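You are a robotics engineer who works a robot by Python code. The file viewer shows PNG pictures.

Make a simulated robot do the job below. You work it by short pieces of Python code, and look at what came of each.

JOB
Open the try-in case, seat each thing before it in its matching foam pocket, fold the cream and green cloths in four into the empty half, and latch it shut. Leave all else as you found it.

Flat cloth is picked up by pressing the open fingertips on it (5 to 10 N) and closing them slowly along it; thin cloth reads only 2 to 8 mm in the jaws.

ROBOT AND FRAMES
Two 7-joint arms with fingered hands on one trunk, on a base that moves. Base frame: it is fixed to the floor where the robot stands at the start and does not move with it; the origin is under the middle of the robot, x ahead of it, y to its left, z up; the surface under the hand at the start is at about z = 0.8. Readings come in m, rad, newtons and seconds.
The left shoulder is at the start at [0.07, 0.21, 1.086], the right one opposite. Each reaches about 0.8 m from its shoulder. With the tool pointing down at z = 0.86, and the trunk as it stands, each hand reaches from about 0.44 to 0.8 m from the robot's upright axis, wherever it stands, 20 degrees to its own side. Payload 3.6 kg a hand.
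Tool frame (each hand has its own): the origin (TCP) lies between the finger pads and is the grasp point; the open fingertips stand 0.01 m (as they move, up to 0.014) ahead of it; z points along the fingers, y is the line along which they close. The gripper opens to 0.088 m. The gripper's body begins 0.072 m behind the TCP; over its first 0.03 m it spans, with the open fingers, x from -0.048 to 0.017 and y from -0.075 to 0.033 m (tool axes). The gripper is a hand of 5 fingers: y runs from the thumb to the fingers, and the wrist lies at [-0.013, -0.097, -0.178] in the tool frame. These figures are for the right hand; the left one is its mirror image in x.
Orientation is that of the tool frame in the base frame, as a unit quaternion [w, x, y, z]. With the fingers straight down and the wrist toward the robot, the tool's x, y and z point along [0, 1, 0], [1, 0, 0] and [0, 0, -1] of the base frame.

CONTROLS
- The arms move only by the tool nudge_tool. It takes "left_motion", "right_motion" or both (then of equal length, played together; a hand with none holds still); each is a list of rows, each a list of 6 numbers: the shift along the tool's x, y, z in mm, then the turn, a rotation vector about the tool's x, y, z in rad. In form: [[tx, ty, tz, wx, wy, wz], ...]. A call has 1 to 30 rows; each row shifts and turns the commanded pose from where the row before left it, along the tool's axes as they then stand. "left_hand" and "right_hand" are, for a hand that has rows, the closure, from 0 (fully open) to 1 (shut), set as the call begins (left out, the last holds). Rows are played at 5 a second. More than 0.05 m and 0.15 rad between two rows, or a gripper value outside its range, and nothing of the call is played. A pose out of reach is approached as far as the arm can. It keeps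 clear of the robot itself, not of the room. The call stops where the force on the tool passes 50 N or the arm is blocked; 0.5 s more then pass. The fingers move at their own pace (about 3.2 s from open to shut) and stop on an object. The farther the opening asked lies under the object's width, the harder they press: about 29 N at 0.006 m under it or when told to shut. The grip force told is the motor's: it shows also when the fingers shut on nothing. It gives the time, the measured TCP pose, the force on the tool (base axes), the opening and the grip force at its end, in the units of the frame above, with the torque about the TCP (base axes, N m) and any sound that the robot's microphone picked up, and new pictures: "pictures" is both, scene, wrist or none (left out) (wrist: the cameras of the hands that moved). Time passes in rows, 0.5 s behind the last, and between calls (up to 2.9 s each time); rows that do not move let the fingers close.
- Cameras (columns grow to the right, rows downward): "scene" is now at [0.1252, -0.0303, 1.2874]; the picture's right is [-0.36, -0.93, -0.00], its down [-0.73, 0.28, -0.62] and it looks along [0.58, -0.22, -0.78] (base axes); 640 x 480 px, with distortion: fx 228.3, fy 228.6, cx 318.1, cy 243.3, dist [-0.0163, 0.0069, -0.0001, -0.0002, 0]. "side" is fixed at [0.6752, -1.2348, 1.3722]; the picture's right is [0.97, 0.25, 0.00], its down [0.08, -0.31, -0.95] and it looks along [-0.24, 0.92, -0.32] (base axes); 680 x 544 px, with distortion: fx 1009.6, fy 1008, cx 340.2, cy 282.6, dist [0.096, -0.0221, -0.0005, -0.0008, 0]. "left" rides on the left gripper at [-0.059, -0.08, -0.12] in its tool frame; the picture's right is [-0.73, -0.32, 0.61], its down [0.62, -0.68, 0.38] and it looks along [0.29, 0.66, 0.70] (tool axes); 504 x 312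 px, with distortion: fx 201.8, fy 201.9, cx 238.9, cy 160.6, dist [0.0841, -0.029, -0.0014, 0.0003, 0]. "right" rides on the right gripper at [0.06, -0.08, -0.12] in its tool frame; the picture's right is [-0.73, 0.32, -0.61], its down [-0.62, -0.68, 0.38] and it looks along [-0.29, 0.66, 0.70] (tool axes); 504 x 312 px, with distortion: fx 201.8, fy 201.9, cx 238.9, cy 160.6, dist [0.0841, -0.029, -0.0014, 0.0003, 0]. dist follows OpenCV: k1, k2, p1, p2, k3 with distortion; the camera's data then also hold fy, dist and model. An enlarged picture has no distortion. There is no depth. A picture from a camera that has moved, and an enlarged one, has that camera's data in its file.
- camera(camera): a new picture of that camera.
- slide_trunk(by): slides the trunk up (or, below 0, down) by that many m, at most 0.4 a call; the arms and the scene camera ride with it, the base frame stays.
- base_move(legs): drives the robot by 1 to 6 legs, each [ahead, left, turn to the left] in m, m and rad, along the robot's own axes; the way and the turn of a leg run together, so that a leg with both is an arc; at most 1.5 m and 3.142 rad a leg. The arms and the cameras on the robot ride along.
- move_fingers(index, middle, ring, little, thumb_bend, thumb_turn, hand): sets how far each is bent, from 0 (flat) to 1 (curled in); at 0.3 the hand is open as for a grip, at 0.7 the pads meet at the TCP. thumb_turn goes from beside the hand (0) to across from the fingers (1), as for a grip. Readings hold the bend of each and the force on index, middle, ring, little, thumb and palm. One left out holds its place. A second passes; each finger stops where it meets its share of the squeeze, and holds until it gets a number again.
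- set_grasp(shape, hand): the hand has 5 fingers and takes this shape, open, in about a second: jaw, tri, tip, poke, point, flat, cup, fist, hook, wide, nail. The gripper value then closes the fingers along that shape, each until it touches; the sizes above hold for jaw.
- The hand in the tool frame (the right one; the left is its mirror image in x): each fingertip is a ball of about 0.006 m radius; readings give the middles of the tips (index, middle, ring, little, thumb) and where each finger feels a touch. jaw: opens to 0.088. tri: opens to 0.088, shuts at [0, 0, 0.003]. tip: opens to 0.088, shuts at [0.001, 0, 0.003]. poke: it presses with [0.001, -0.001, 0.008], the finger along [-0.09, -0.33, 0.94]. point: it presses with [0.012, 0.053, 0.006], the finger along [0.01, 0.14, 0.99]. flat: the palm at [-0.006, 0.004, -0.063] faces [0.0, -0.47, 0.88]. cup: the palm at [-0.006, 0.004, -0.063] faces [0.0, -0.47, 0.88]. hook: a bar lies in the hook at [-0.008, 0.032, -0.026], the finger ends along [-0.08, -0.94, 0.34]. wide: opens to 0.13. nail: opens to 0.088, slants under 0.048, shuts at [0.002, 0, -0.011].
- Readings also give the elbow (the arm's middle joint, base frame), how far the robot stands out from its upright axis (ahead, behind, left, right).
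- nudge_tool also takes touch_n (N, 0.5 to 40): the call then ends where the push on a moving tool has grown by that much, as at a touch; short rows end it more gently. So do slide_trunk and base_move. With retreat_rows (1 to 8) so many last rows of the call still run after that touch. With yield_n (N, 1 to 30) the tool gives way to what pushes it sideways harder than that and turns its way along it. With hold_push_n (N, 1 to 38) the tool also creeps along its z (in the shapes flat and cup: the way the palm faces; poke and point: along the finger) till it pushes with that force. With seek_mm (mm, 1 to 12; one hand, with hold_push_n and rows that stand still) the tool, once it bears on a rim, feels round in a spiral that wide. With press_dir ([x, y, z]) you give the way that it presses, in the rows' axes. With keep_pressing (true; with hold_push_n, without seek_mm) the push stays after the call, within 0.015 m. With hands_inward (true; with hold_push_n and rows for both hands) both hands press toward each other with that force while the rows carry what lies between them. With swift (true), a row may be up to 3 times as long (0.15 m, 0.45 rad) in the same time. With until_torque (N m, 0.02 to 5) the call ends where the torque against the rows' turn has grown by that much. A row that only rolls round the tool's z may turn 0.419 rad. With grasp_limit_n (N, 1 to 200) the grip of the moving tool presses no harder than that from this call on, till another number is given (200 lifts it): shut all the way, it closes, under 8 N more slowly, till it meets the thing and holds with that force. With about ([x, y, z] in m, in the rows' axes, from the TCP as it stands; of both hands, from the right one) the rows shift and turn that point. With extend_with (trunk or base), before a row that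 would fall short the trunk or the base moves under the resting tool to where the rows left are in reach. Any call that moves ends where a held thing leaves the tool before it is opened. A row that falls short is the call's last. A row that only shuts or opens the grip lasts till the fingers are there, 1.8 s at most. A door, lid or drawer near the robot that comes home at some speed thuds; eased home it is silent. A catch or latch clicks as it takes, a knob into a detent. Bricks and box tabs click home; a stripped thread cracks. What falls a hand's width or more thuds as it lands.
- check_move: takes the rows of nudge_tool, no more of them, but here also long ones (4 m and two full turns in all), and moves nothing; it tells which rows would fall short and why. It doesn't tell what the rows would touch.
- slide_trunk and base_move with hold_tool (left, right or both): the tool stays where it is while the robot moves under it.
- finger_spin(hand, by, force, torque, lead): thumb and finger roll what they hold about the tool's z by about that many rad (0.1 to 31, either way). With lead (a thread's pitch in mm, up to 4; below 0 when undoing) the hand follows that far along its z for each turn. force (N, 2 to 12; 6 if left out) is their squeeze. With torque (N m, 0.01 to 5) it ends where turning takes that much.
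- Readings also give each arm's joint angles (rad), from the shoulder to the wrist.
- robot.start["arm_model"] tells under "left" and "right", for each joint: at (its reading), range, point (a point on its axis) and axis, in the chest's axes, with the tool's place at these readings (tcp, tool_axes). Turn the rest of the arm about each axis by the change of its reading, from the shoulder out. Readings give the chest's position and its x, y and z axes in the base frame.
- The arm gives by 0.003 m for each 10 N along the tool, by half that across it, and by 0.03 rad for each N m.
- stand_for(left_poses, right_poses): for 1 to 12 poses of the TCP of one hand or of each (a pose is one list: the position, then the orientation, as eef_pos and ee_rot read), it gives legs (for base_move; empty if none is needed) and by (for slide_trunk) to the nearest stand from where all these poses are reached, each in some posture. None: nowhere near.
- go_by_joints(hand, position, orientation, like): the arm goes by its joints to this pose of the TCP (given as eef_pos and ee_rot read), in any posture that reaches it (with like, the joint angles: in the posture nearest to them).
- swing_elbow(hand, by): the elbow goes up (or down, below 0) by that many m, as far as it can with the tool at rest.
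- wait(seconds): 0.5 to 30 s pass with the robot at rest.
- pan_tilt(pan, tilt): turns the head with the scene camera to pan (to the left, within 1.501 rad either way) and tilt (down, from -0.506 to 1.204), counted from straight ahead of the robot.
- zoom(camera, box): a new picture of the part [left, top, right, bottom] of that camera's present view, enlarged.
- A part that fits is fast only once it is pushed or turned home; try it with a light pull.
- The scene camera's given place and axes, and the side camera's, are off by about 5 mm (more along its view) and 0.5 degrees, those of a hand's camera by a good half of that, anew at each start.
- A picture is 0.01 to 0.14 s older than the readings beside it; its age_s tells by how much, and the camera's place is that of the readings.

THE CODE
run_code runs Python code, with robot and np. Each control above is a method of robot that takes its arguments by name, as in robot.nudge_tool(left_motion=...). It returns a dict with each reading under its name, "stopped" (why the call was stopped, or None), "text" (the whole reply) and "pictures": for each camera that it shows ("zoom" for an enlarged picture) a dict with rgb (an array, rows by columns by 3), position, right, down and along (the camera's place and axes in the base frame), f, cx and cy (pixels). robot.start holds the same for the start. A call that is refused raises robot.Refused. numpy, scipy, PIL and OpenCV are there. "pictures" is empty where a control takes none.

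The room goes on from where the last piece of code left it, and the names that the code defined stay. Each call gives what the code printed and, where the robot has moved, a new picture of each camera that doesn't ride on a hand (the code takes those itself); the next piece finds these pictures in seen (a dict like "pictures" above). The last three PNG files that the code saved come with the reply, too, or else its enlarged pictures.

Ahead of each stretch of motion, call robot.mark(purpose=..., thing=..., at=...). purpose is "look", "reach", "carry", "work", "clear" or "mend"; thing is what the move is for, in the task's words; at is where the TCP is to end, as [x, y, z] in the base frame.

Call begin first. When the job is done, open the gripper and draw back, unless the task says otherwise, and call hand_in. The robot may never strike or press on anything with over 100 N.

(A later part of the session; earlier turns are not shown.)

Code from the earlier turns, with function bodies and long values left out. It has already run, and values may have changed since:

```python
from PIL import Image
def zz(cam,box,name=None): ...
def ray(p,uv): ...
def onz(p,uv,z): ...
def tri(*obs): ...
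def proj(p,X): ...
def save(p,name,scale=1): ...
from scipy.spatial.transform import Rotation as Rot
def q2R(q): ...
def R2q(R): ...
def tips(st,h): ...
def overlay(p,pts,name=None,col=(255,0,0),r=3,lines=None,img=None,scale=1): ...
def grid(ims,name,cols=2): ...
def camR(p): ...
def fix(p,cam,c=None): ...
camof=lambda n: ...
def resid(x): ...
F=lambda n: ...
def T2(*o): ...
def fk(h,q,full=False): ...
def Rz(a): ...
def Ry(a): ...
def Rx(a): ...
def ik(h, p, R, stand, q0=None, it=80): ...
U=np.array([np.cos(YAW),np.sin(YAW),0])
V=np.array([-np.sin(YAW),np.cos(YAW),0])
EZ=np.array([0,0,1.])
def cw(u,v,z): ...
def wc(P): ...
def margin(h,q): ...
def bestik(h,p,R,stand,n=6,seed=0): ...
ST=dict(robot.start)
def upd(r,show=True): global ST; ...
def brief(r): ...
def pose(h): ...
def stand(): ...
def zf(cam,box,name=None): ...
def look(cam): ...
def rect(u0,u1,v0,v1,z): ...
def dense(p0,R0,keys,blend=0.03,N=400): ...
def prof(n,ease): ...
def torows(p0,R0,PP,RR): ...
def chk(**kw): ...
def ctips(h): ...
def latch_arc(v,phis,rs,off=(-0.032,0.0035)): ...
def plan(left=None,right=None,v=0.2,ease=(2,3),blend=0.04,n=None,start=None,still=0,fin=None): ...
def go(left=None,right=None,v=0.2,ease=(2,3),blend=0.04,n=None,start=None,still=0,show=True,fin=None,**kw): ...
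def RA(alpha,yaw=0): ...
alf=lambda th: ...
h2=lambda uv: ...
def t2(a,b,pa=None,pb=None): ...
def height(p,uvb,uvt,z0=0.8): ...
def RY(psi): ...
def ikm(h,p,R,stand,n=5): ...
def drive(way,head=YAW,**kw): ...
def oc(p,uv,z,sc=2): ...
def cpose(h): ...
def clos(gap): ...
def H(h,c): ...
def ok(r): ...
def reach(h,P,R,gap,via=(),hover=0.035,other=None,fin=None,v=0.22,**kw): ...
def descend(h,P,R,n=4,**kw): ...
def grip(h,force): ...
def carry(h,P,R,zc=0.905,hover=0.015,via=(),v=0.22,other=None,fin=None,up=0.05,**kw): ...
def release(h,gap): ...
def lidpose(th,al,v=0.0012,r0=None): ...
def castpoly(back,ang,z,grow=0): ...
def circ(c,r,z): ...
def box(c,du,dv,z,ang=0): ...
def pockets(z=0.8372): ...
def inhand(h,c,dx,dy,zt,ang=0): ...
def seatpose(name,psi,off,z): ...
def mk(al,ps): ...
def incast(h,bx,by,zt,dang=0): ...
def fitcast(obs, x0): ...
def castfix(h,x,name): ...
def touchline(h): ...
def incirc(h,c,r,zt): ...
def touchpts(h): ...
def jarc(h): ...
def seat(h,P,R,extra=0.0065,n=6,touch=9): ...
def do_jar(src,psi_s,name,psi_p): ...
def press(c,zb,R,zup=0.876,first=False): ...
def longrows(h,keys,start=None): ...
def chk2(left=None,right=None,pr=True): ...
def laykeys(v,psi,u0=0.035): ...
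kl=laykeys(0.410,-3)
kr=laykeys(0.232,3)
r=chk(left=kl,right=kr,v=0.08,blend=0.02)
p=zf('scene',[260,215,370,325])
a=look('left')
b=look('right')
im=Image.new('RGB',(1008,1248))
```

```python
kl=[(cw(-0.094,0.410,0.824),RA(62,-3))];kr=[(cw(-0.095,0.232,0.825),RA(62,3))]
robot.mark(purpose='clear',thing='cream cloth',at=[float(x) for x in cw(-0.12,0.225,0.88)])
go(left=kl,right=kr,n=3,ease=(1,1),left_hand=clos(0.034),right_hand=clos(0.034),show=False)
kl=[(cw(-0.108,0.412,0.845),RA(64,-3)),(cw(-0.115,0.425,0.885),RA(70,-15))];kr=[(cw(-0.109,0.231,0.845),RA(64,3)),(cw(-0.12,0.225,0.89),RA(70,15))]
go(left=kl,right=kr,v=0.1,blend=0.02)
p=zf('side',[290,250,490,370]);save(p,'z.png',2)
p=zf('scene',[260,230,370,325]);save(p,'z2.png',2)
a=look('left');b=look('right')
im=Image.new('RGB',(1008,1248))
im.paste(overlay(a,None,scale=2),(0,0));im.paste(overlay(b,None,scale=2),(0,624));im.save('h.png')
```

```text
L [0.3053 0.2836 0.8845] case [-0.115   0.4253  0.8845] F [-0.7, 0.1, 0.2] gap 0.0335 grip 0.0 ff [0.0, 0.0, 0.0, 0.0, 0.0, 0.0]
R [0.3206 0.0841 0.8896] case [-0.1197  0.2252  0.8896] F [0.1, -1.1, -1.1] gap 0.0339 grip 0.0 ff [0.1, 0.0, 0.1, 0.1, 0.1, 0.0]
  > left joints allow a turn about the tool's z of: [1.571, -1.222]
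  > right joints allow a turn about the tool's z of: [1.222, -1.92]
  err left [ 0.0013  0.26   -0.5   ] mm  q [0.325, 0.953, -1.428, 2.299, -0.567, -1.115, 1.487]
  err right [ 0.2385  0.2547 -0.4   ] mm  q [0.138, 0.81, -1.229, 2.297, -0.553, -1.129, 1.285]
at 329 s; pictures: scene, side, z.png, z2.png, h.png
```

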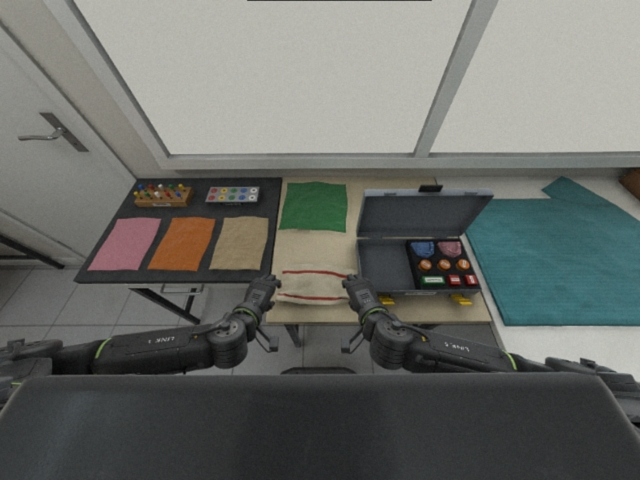

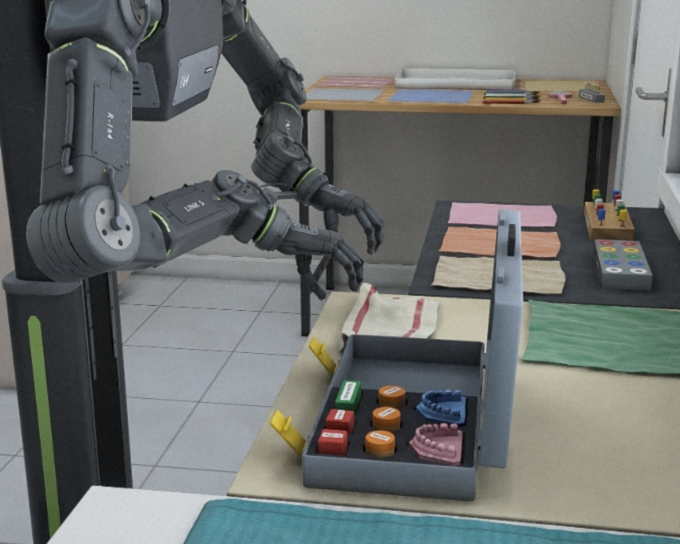

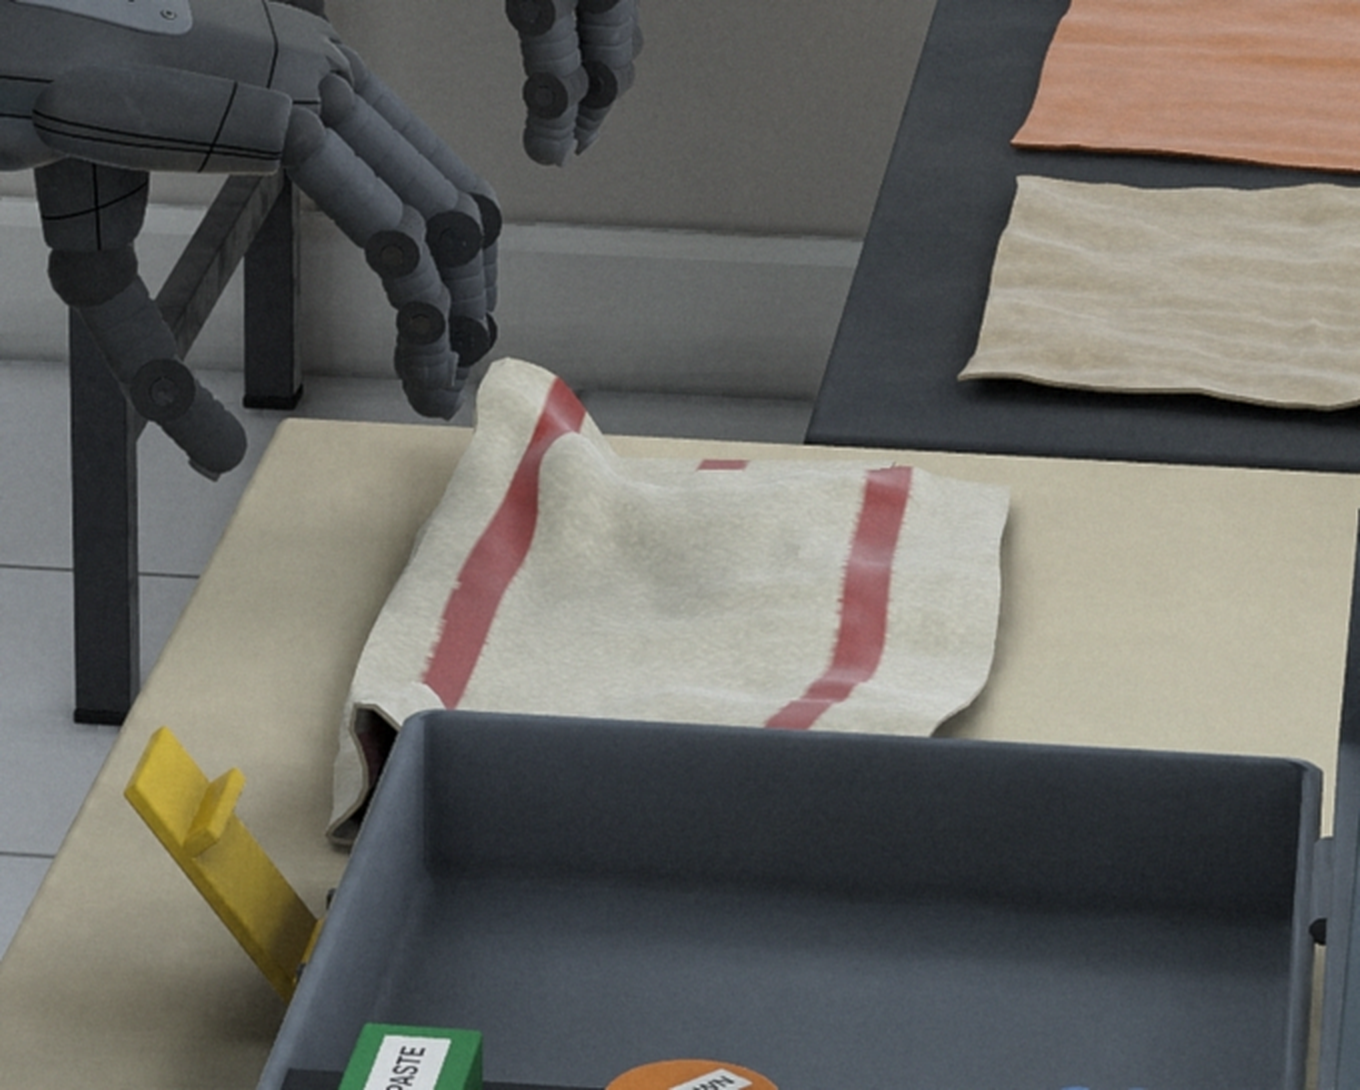

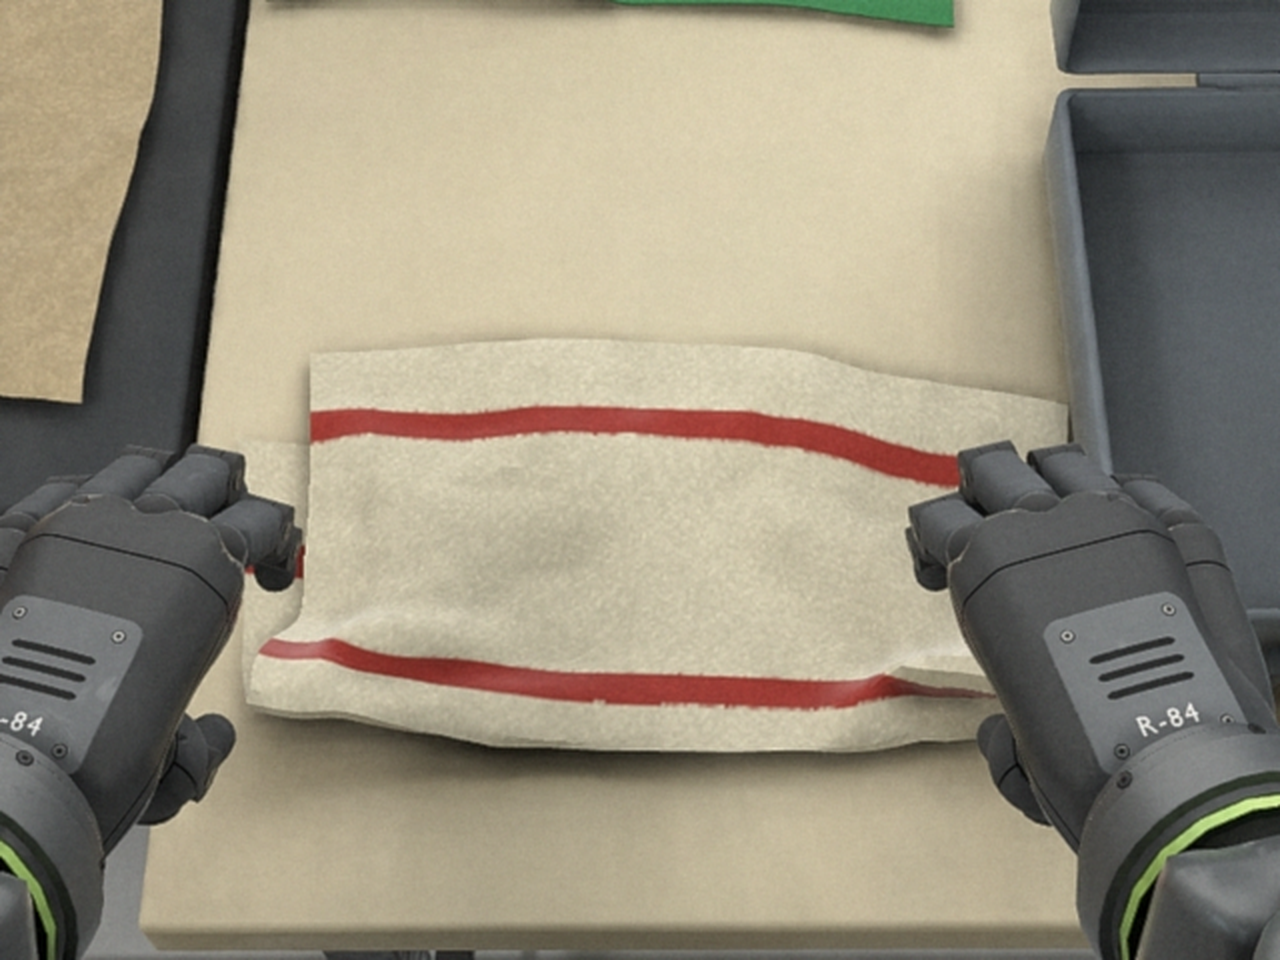

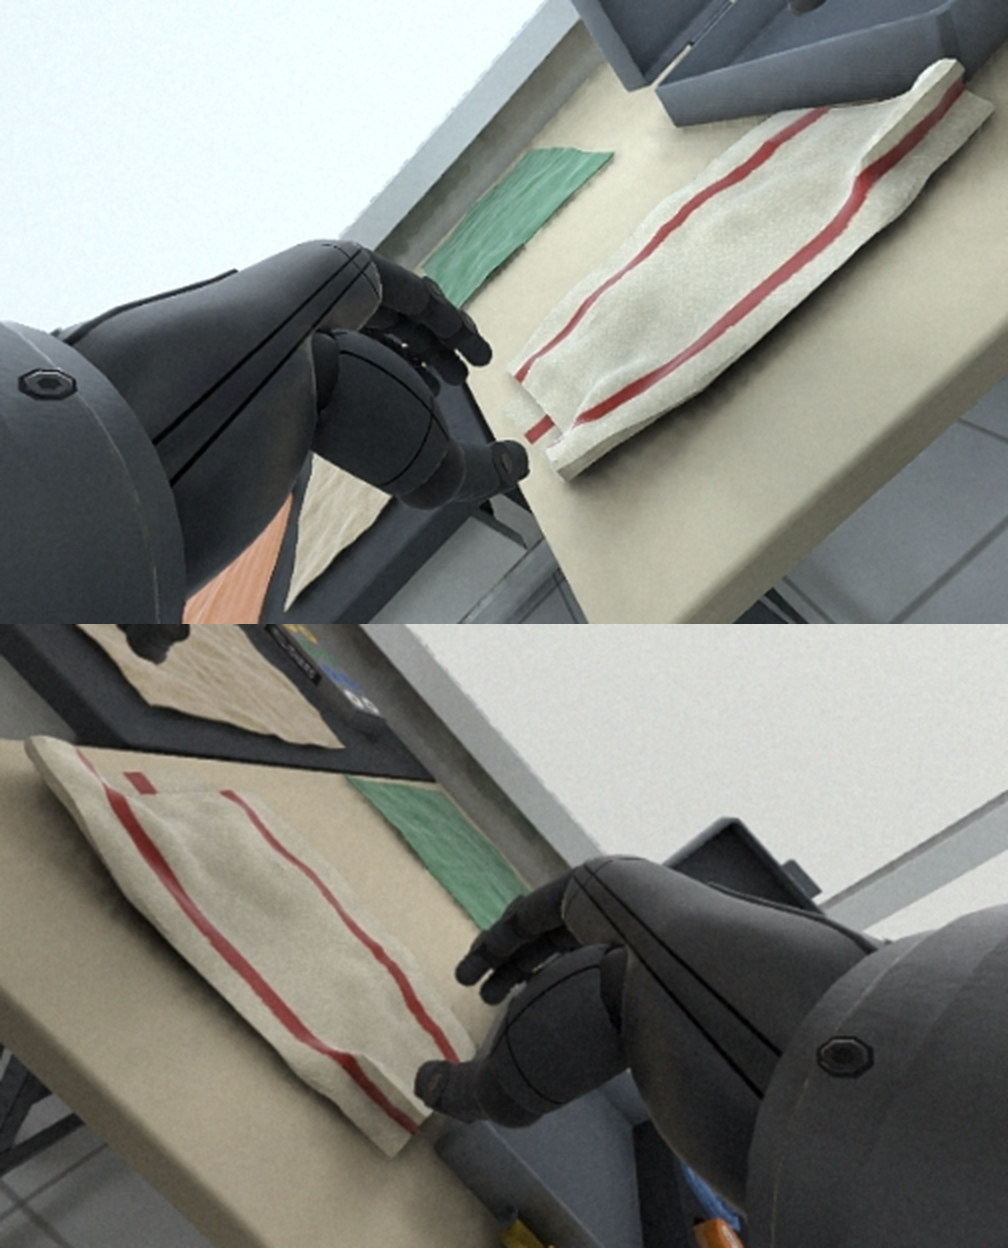

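```python
for nm,uv,z in [('TL',(310,353),0.805),('TR',(1068,405),0.803),('BL',(243,442),0.803),('Tmid',(650,340),0.805),('foldL',(247,703),0.82),('foldM',(650,750),0.81)]: print(nm,oc(p,uv,z))
ps=p
a=zf('left',[225,140,345,260],'a');save(a,'a.png',2)
b=zf('right',[130,190,270,300],'b');save(b,'b.png',2)
c=zf('left',[370,10,504,110],'c');save(c,'c.png',2)
```

```text
TL [0.0153 0.4247]
TR [-0.0059  0.1774]
BL [-0.0156  0.4443]
Tmid [0.0186 0.313 ]
foldL [-0.1078  0.4323]
foldM [-0.1201  0.3139]
at 329 s; pictures: a.png, b.png, c.png
```

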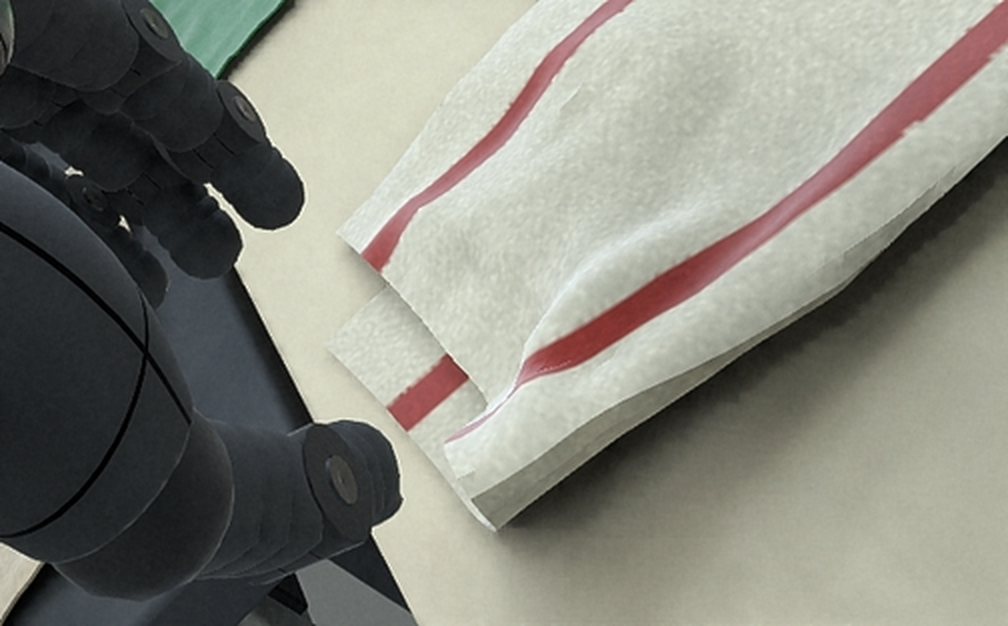

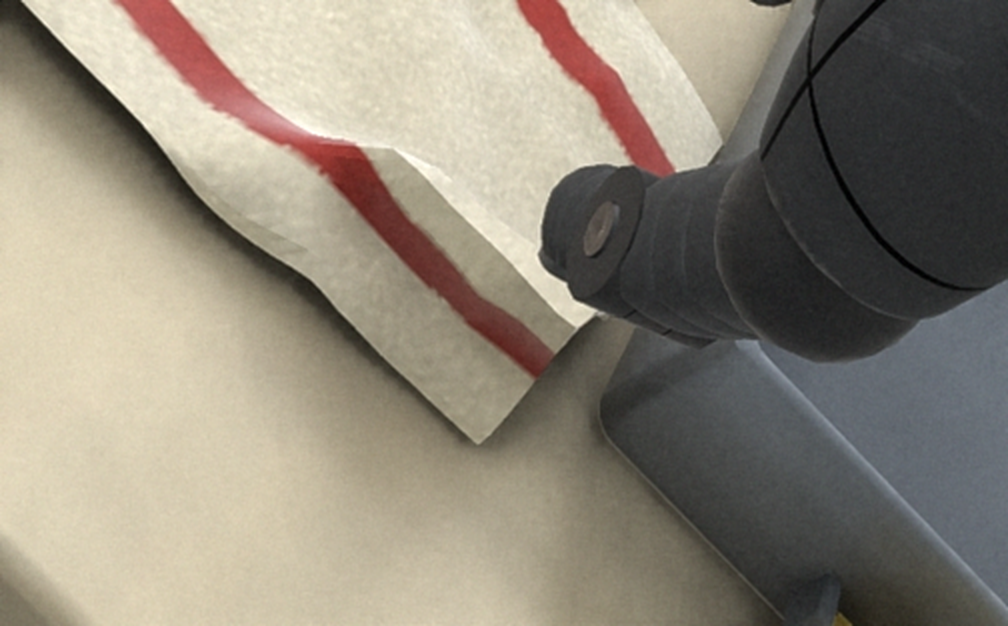

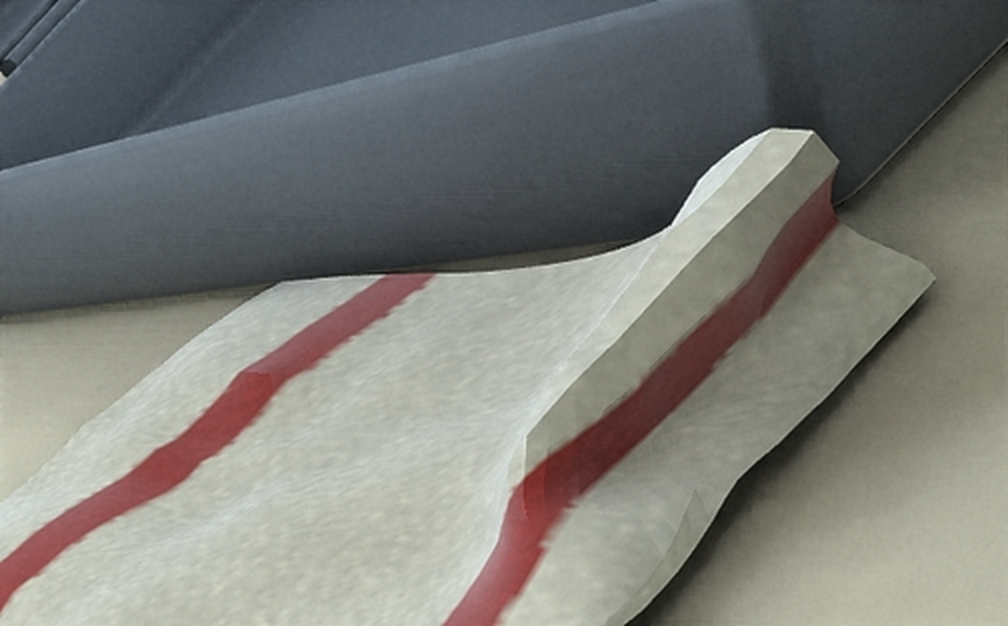

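```python
Rd=RA(96,-88)
P0=cw(-0.04,0.424,0.819)
kl=[(cw(-0.06,0.43,0.875),RA(85,-55)),(cw(-0.04,0.424,0.845),Rd),(P0,Rd)]
r=chk(left=kl,v=0.15)
if 'every row' in r['text']:
    robot.mark(purpose='reach',thing='cream cloth',at=[float(x) for x in cw(-0.04,0.424,0.813)])
    go(left=kl,v=0.15)
    print(ctips('left'),ST['left_wrist_torque'])
    go(left=[(cw(-0.04,0.424,0.815),Rd)],n=2,ease=(1,1),still=4,hold_push_n=3)
    print(ctips('left'),ST['left_wrist_torque'],ST['left_mean force'])
a=look('left');b=look('right')
im=Image.new('RGB',(1008,1248))
im.paste(overlay(a,None,scale=2),(0,0));im.paste(overlay(b,None,scale=2),(0,624));im.save('h.png')
```

```text
17 rows: every row is in reach
left fingertips at the last pose, as now bent (base frame): [[0.377, 0.268, 0.814], [0.391, 0.269, 0.813], [0.405, 0.27, 0.817], [0.418, 0.269, 0.826], [0.376, 0.314, 0.82]]
L [0.3795 0.2899 0.8192] case [-0.0405  0.4241  0.8192] F [-0.4, -0.8, 0.7] gap 0.0335 grip 0.1 ff [0.0, 0.0, 0.0, 0.1, 0.0, 0.0]
R [0.3206 0.0841 0.8898] case [-0.1197  0.2252  0.8898] F [0.6, -1.6, -1.3] gap 0.0339 grip 0.1 ff [0.0, 0.1, 0.0, 0.0, 0.0, 0.0]
  > left joints allow a turn about the tool's z of: [2.618, 0.0]
  err left [-0.5215  0.0409  0.2   ] mm  q [1.328, 0.653, -2.176, 1.634, 1.765, -0.389, -0.799]
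[[-0.044   0.4026  0.8139]
 [-0.0308  0.4017  0.8129]
 [-0.0158  0.4021  0.8168]
 [-0.0035  0.3995  0.8265]
 [-0.0416  0.4475  0.8197]] [0.15, -0.07, 0.01]
L [0.3796 0.2895 0.8139] case [-0.0405  0.4237  0.8139] F [-0.6, -0.6, 2.4] gap 0.0346 grip 0.0 ff [0.0, 0.1, 0.1, 0.0, 0.0, 0.1]
R [0.3205 0.0839 0.8898] case [-0.1199  0.225   0.8898] F [0.1, -1.8, -0.8] gap 0.0339 grip 0.1 ff [0.1, 0.0, 0.0, 0.1, 0.0, 0.0]
  > left joints allow a turn about the tool's z of: [2.618, 0.0]
  err left [-0.4215 -0.3591 -1.1   ] mm  q [1.307, 0.649, -2.166, 1.614, 1.773, -0.386, -0.82]
[[-0.0439  0.4022  0.8086]
 [-0.0308  0.4017  0.8081]
 [-0.0157  0.4017  0.8116]
 [-0.0035  0.3991  0.8215]
 [-0.0416  0.4471  0.8143]] [0.02, -0.08, 0.0] [-0.33, -0.72, 2.9]
at 335 s; pictures: scene, side, h.png
```

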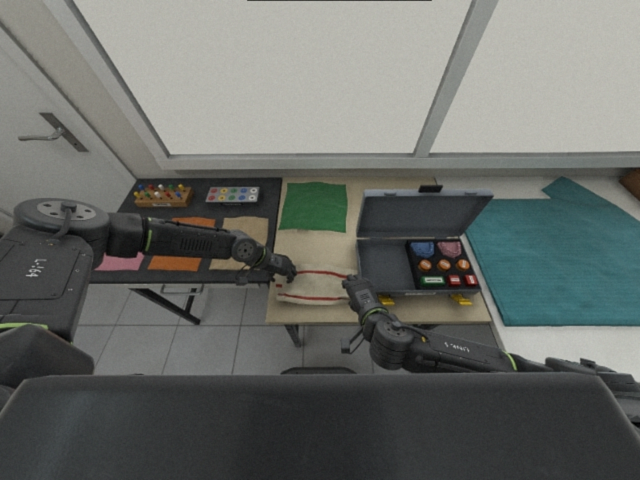

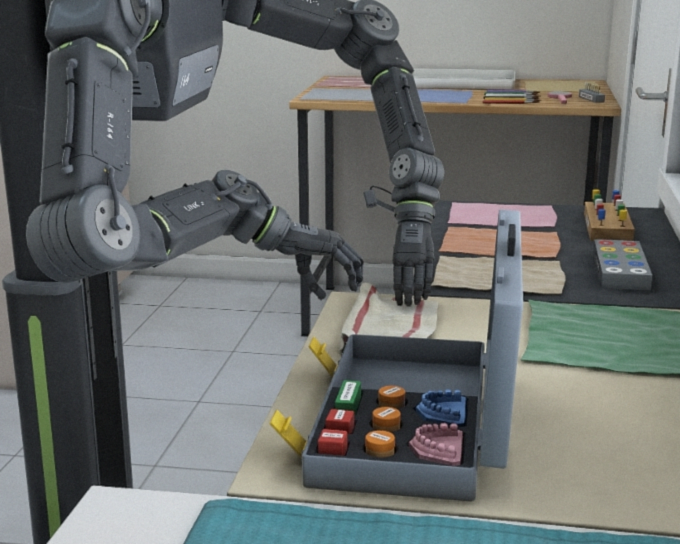

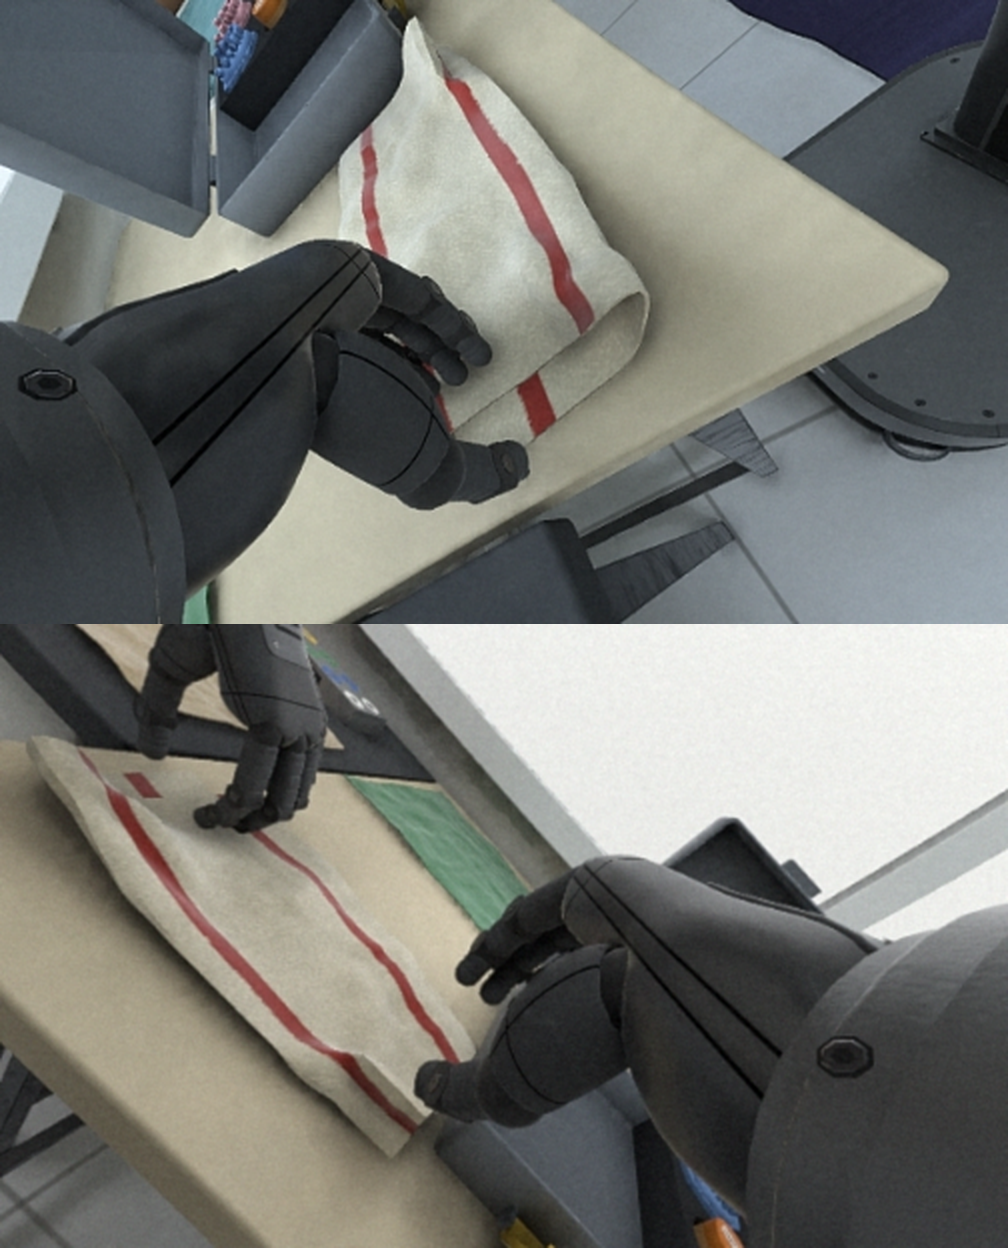

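```python
robot.mark(purpose='work',thing='cream cloth',at=[float(x) for x in cw(-0.054,0.443,0.814)])
go(left=[(cw(-0.054,0.443,0.8138),Rd)],n=5,ease=(1,1),hold_push_n=3)
a=look('left');b=look('right')
im=Image.new('RGB',(1008,1248))
im.paste(overlay(a,None,scale=2),(0,0));im.paste(overlay(b,None,scale=2),(0,624));im.save('h.png')
p=zf('scene',[260,230,370,325]);save(p,'z2.png',2)
```

```text
L [0.3646 0.3073 0.814 ] case [-0.0536  0.4429  0.814 ] F [-0.1, -1.5, 1.4] gap 0.035 grip 0.1 ff [0.0, 0.0, 0.1, 0.1, 0.0, 0.1]
R [0.3206 0.084  0.8898] case [-0.1197  0.2251  0.8898] F [0.5, -2.1, -1.1] gap 0.0339 grip 0.0 ff [0.1, 0.1, 0.0, 0.0, 0.1, 0.0]
  > left joints allow a turn about the tool's z of: [2.793, 0.0]
  err left [ 0.4116 -0.0609  0.2   ] mm  q [1.309, 0.716, -2.18, 1.669, 1.744, -0.375, -0.829]
at 336 s; pictures: scene, side, h.png, z2.png
```

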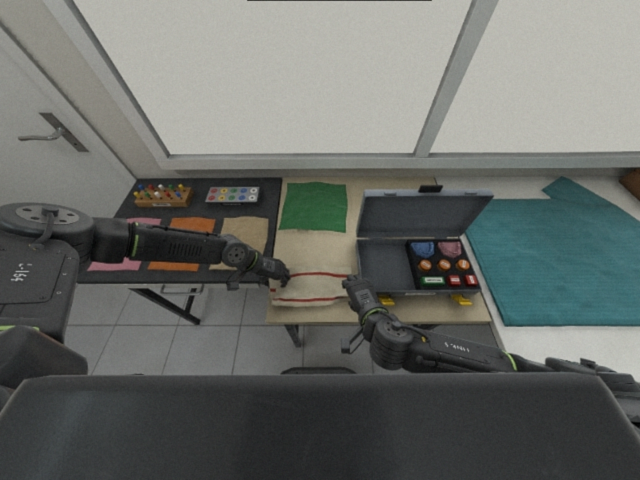

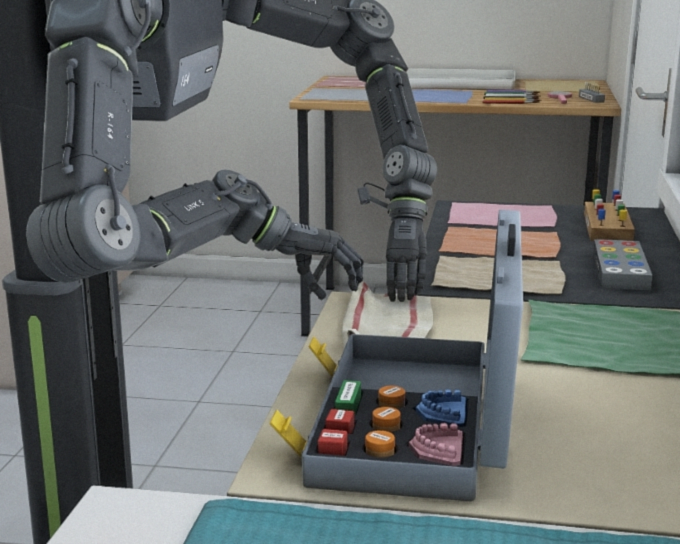

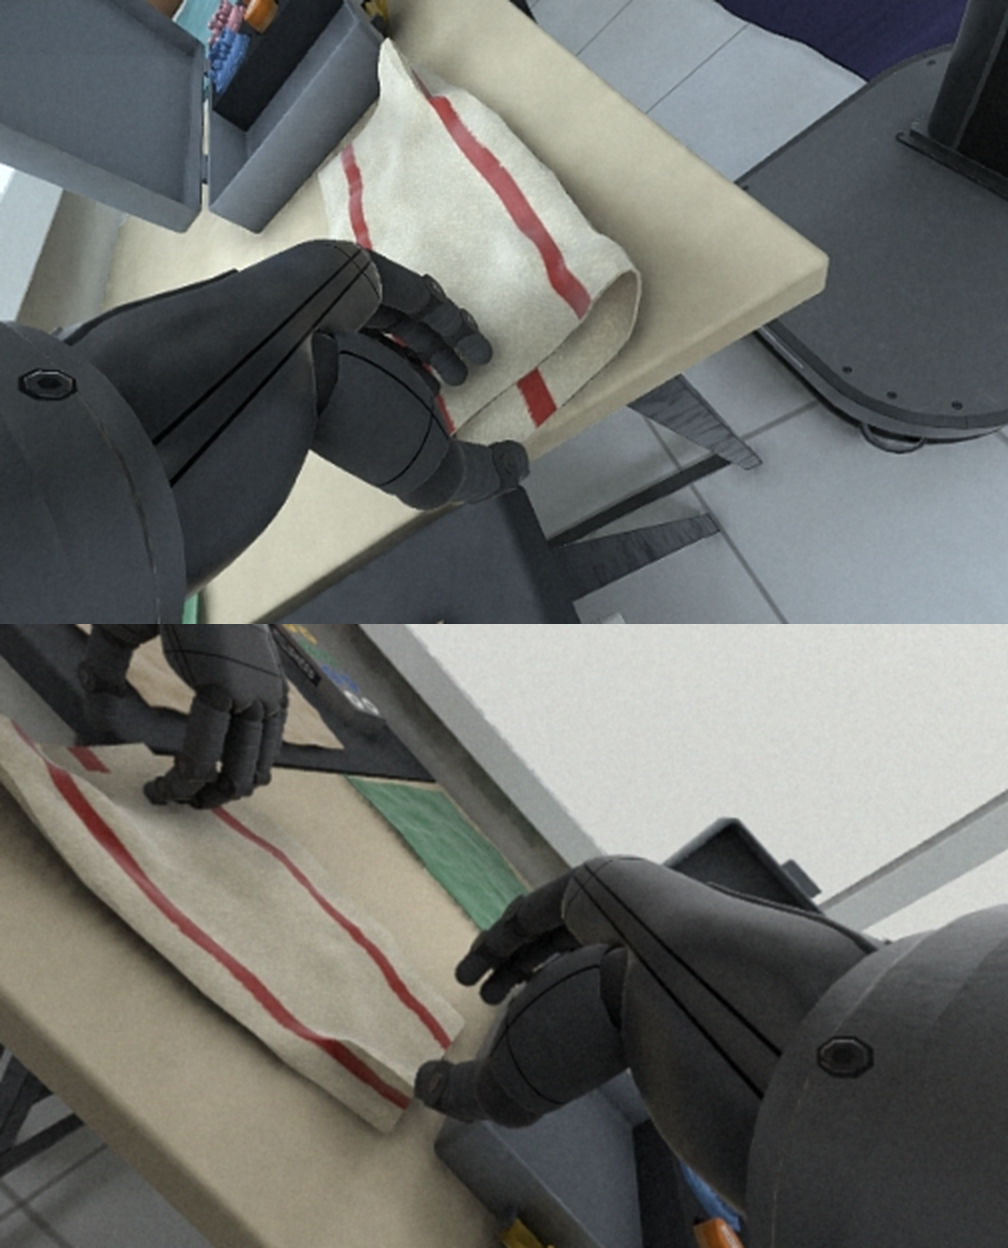

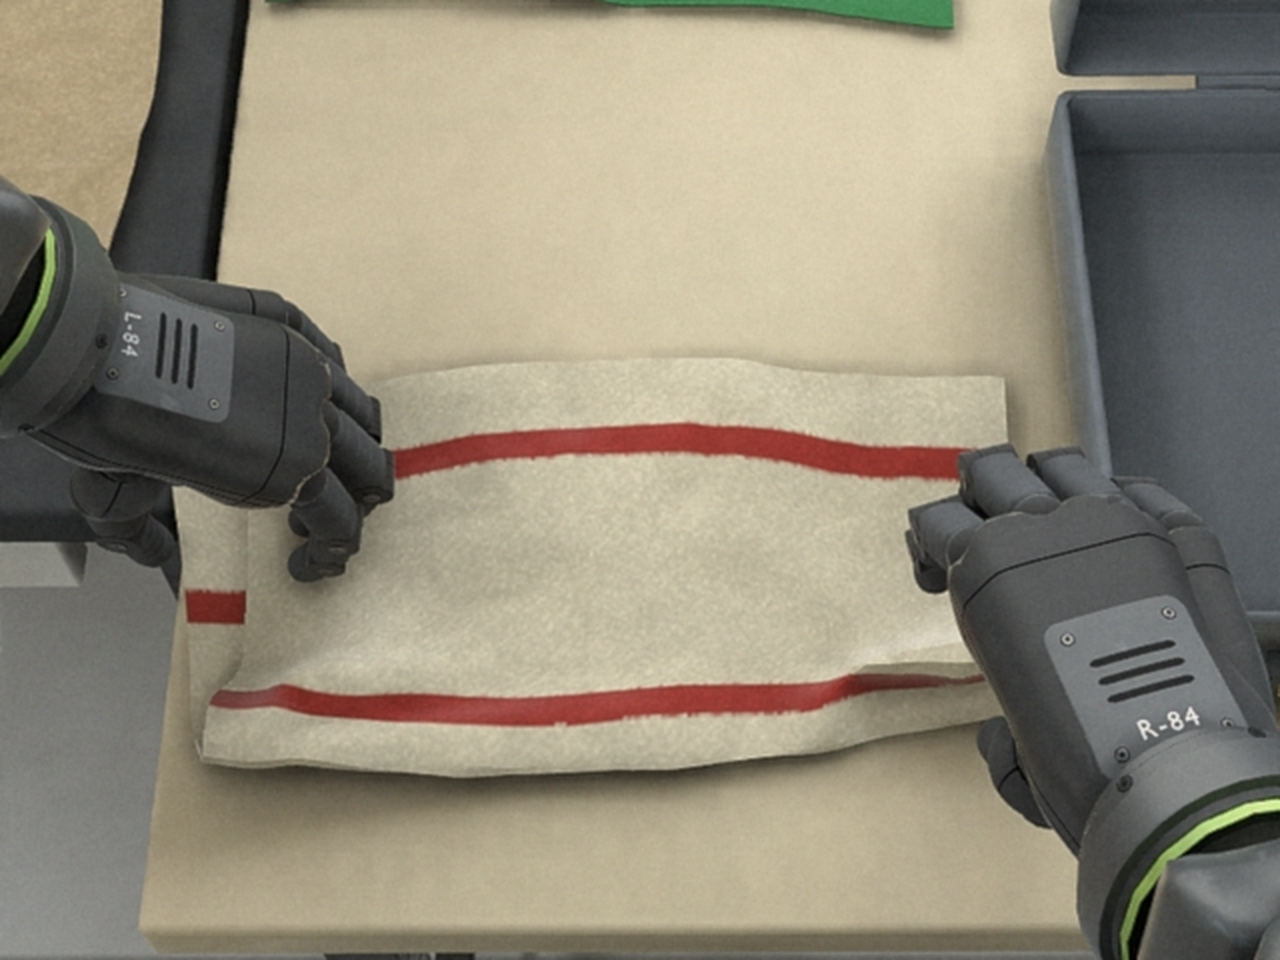

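```python
Rd2=Rot.from_rotvec(V*np.radians(-8)).as_matrix()@Rd
tp=np.array(ST['left_fingertips'])
def tcp_for(tipw,R,t): return np.array(tipw)-R@np.array(t)
P1=tcp_for(cw(-0.009,0.412,0.812),Rd2,tp[0]);print(wc(P1),[wc(P1+Rd2@t) for t in tp])
p0=pose('left')[0]
kl=[(p0+EZ*0.016+U*0.005,Rd),(P1+EZ*0.013,Rd2),(P1,Rd2)]
r=chk(left=kl,v=0.1,blend=0.012)
if 'every row' in r['text']:
    robot.mark(purpose='mend',thing='cream cloth',at=[float(x) for x in P1])
    go(left=kl,v=0.1,blend=0.012)
    go(left=[(P1-EZ*0.004,Rd2)],n=2,ease=(1,1),still=3,hold_push_n=3)
    print(ctips('left'),ST['left_mean force'])
a=look('left');b=look('right')
im=Image.new('RGB',(1008,1248))
im.paste(overlay(a,None,scale=2),(0,0));im.paste(overlay(b,None,scale=2),(0,624));im.save('h.png')
p=zf('scene',[260,230,370,325]);save(p,'z2.png',2)
```

```text
[-0.0046  0.4353  0.8186] [array([-0.009,  0.412,  0.812]), array([0.0058, 0.4133, 0.8142]), array([0.0203, 0.4134, 0.8198]), array([0.031 , 0.4107, 0.8312]), array([-0.0058,  0.4588,  0.8189])]
7 rows: every row is in reach
left fingertips at the last pose, as now bent (base frame): [[0.412, 0.282, 0.812], [0.426, 0.284, 0.814], [0.44, 0.286, 0.819], [0.452, 0.284, 0.831], [0.41, 0.329, 0.819]]
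L [0.4141 0.3052 0.8184] case [-0.0046  0.4358  0.8184] F [-0.3, -0.9, 1.3] gap 0.0347 grip 0.1 ff [0.0, 0.0, 0.1, 0.0, 0.0, 0.0]
R [0.3207 0.0841 0.8898] case [-0.1196  0.2252  0.8898] F [0.5, -1.6, -1.2] gap 0.0339 grip 0.1 ff [0.0, 0.0, 0.0, 0.1, 0.1, 0.0]
  > left joints allow a turn about the tool's z of: [2.793, 0.0]
  err left [-0.0216  0.5463 -0.226 ] mm  q [1.321, 0.663, -2.168, 1.585, 1.686, -0.312, -0.822]
L [0.4139 0.3048 0.8151] case [-0.0048  0.4355  0.8151] F [-0.6, -0.8, 0.9] gap 0.0347 grip 0.1 ff [0.1, 0.0, 0.1, 0.1, 0.0, 0.0]
R [0.3206 0.0841 0.8898] case [-0.1197  0.2252  0.8898] F [0.1, -2.0, -1.2] gap 0.0339 grip 0.0 ff [0.1, 0.0, 0.1, 0.0, 0.1, 0.1]
  > left joints allow a turn about the tool's z of: [2.793, 0.0]
  err left [-0.2216  0.1463  0.474 ] mm  q [1.323, 0.656, -2.183, 1.585, 1.651, -0.29, -0.78]
[[-0.0077  0.4132  0.8088]
 [ 0.0058  0.4136  0.8107]
 [ 0.0202  0.4137  0.8164]
 [ 0.0309  0.4112  0.8278]
 [-0.0062  0.4589  0.8154]] [-0.35, -0.84, 0.75]
at 340 s; pictures: scene, side, h.png, z2.png
```

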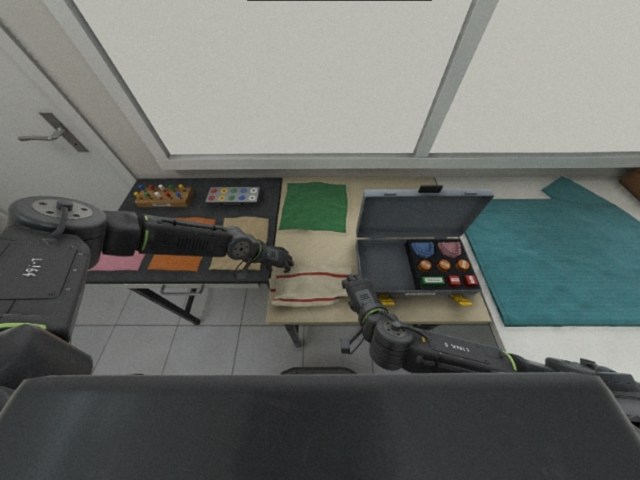

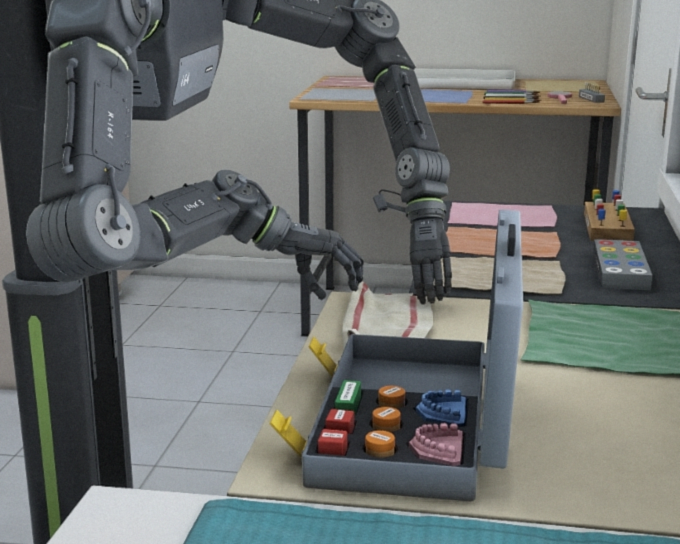

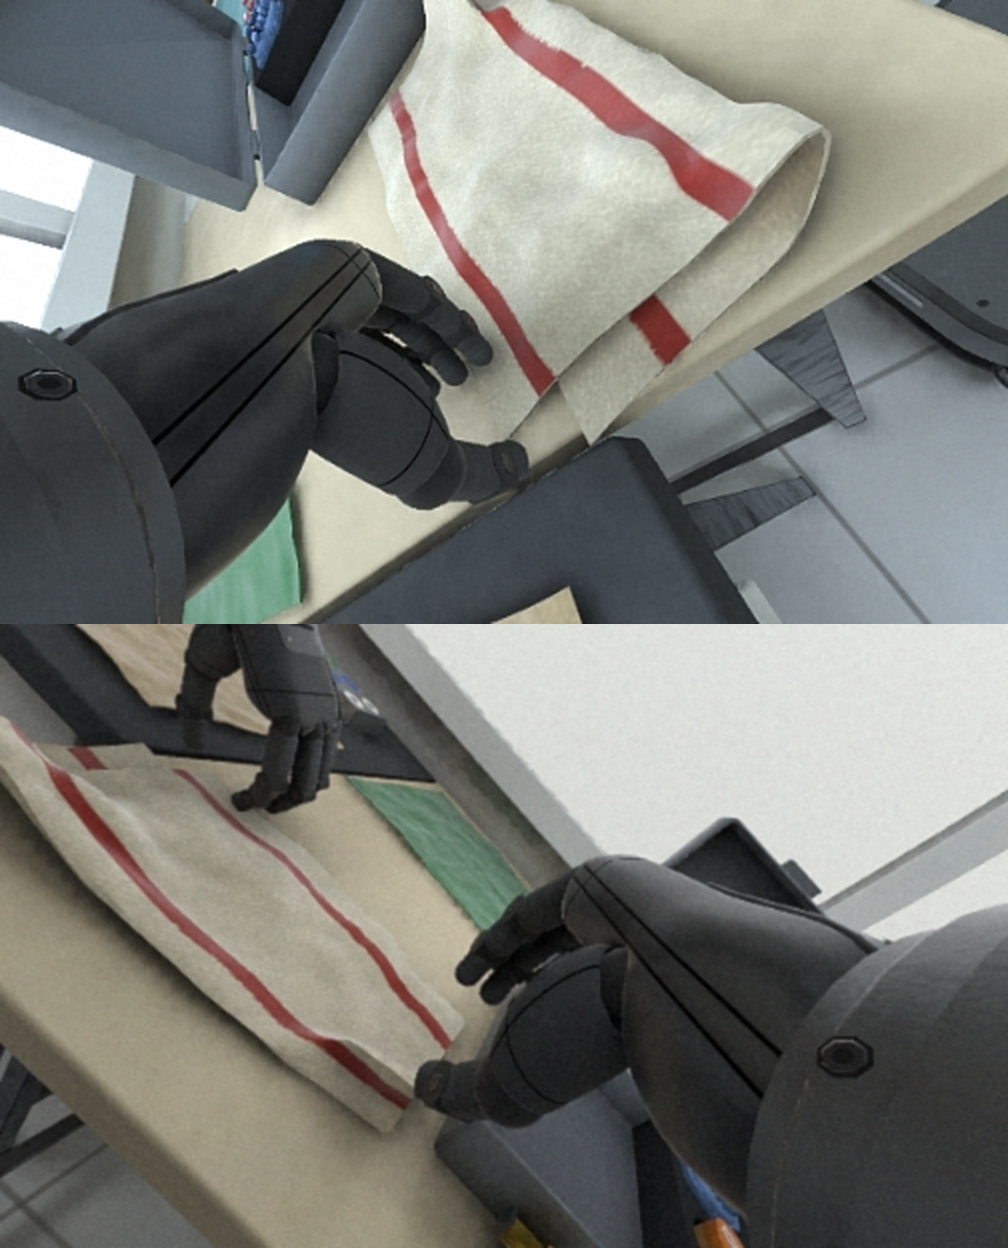

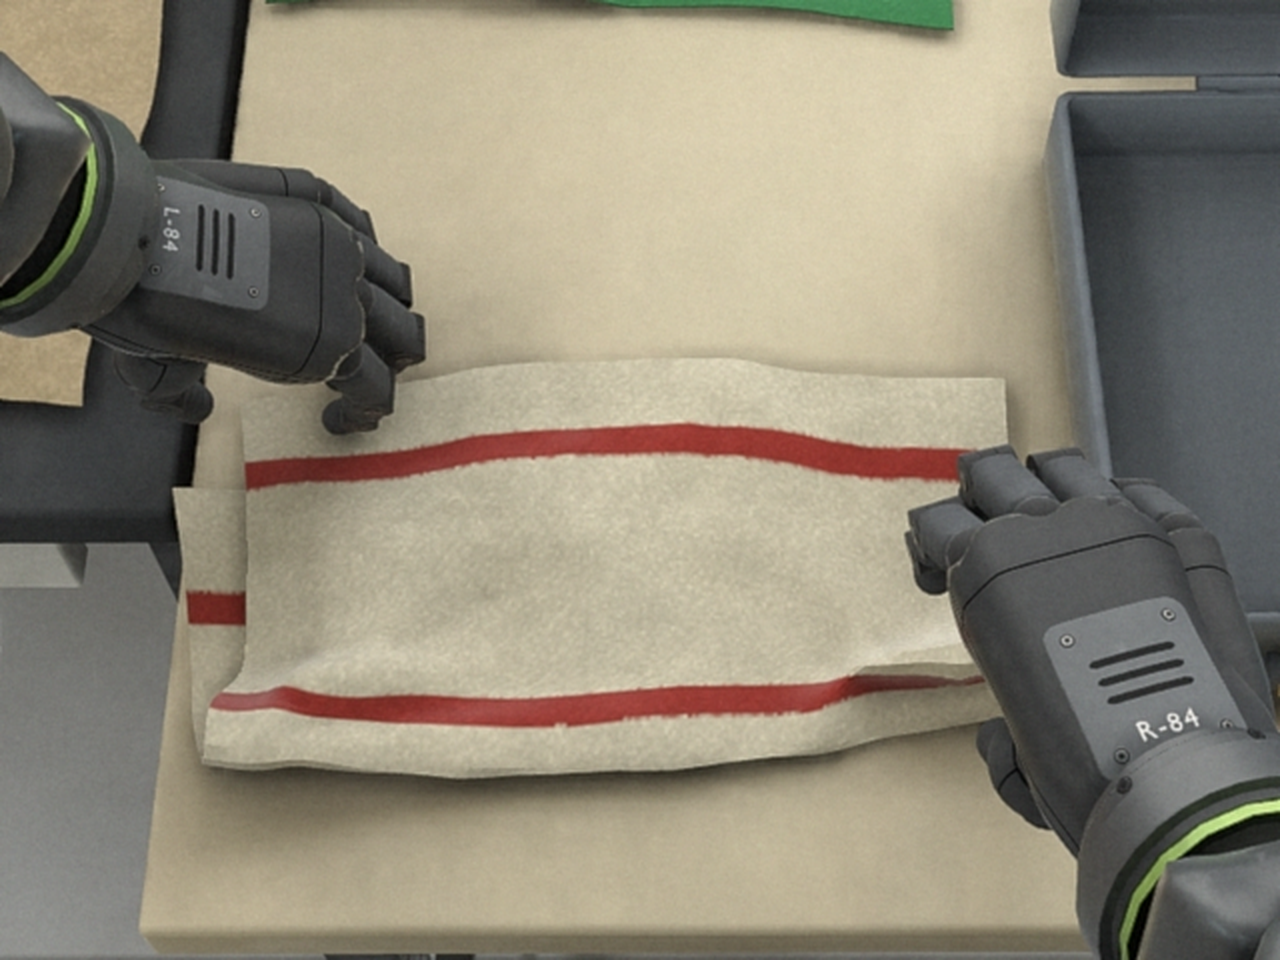

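```python
p0,R0=pose('left')
robot.mark(purpose='work',thing='cream cloth',at=[float(x) for x in p0-U*0.016+V*0.022])
d=R0.T@(-U*0.016+V*0.022)*1000/6;dz=R0.T@(-EZ*2.3)
rows=[[*dz,0,0,0],[0]*6,[0]*6]+[[*d,0,0,0]]*6
upd(robot.nudge_tool(left_motion=[[float(x) for x in r] for r in rows],hold_push_n=3))
print(ctips('left'))
a=look('left');b=look('right')
im=Image.new('RGB',(1008,1248))
im.paste(overlay(a,None,scale=2),(0,0));im.paste(overlay(b,None,scale=2),(0,624));im.save('h.png')
p=zf('scene',[260,230,370,325]);save(p,'z2.png',2)
```

```text
L [0.3958 0.3248 0.8134] case [-0.0208  0.4572  0.8134] F [-0.3, -1.7, 1.1] gap 0.0353 grip 0.0 ff [0.0, 0.1, 0.0, 0.1, 0.1, 0.1]
R [0.3207 0.0841 0.8898] case [-0.1196  0.2252  0.8898] F [0.6, -1.6, -0.8] gap 0.0339 grip 0.0 ff [0.1, 0.1, 0.0, 0.1, 0.0, 0.1]
  > left joints allow a turn about the tool's z of: [3.142, 0.0]
[[-0.0254  0.4359  0.8078]
 [-0.0102  0.4353  0.809 ]
 [ 0.0042  0.4355  0.8147]
 [ 0.0149  0.4329  0.8261]
 [-0.0222  0.4806  0.8137]]
at 342 s; pictures: scene, side, h.png, z2.png
```

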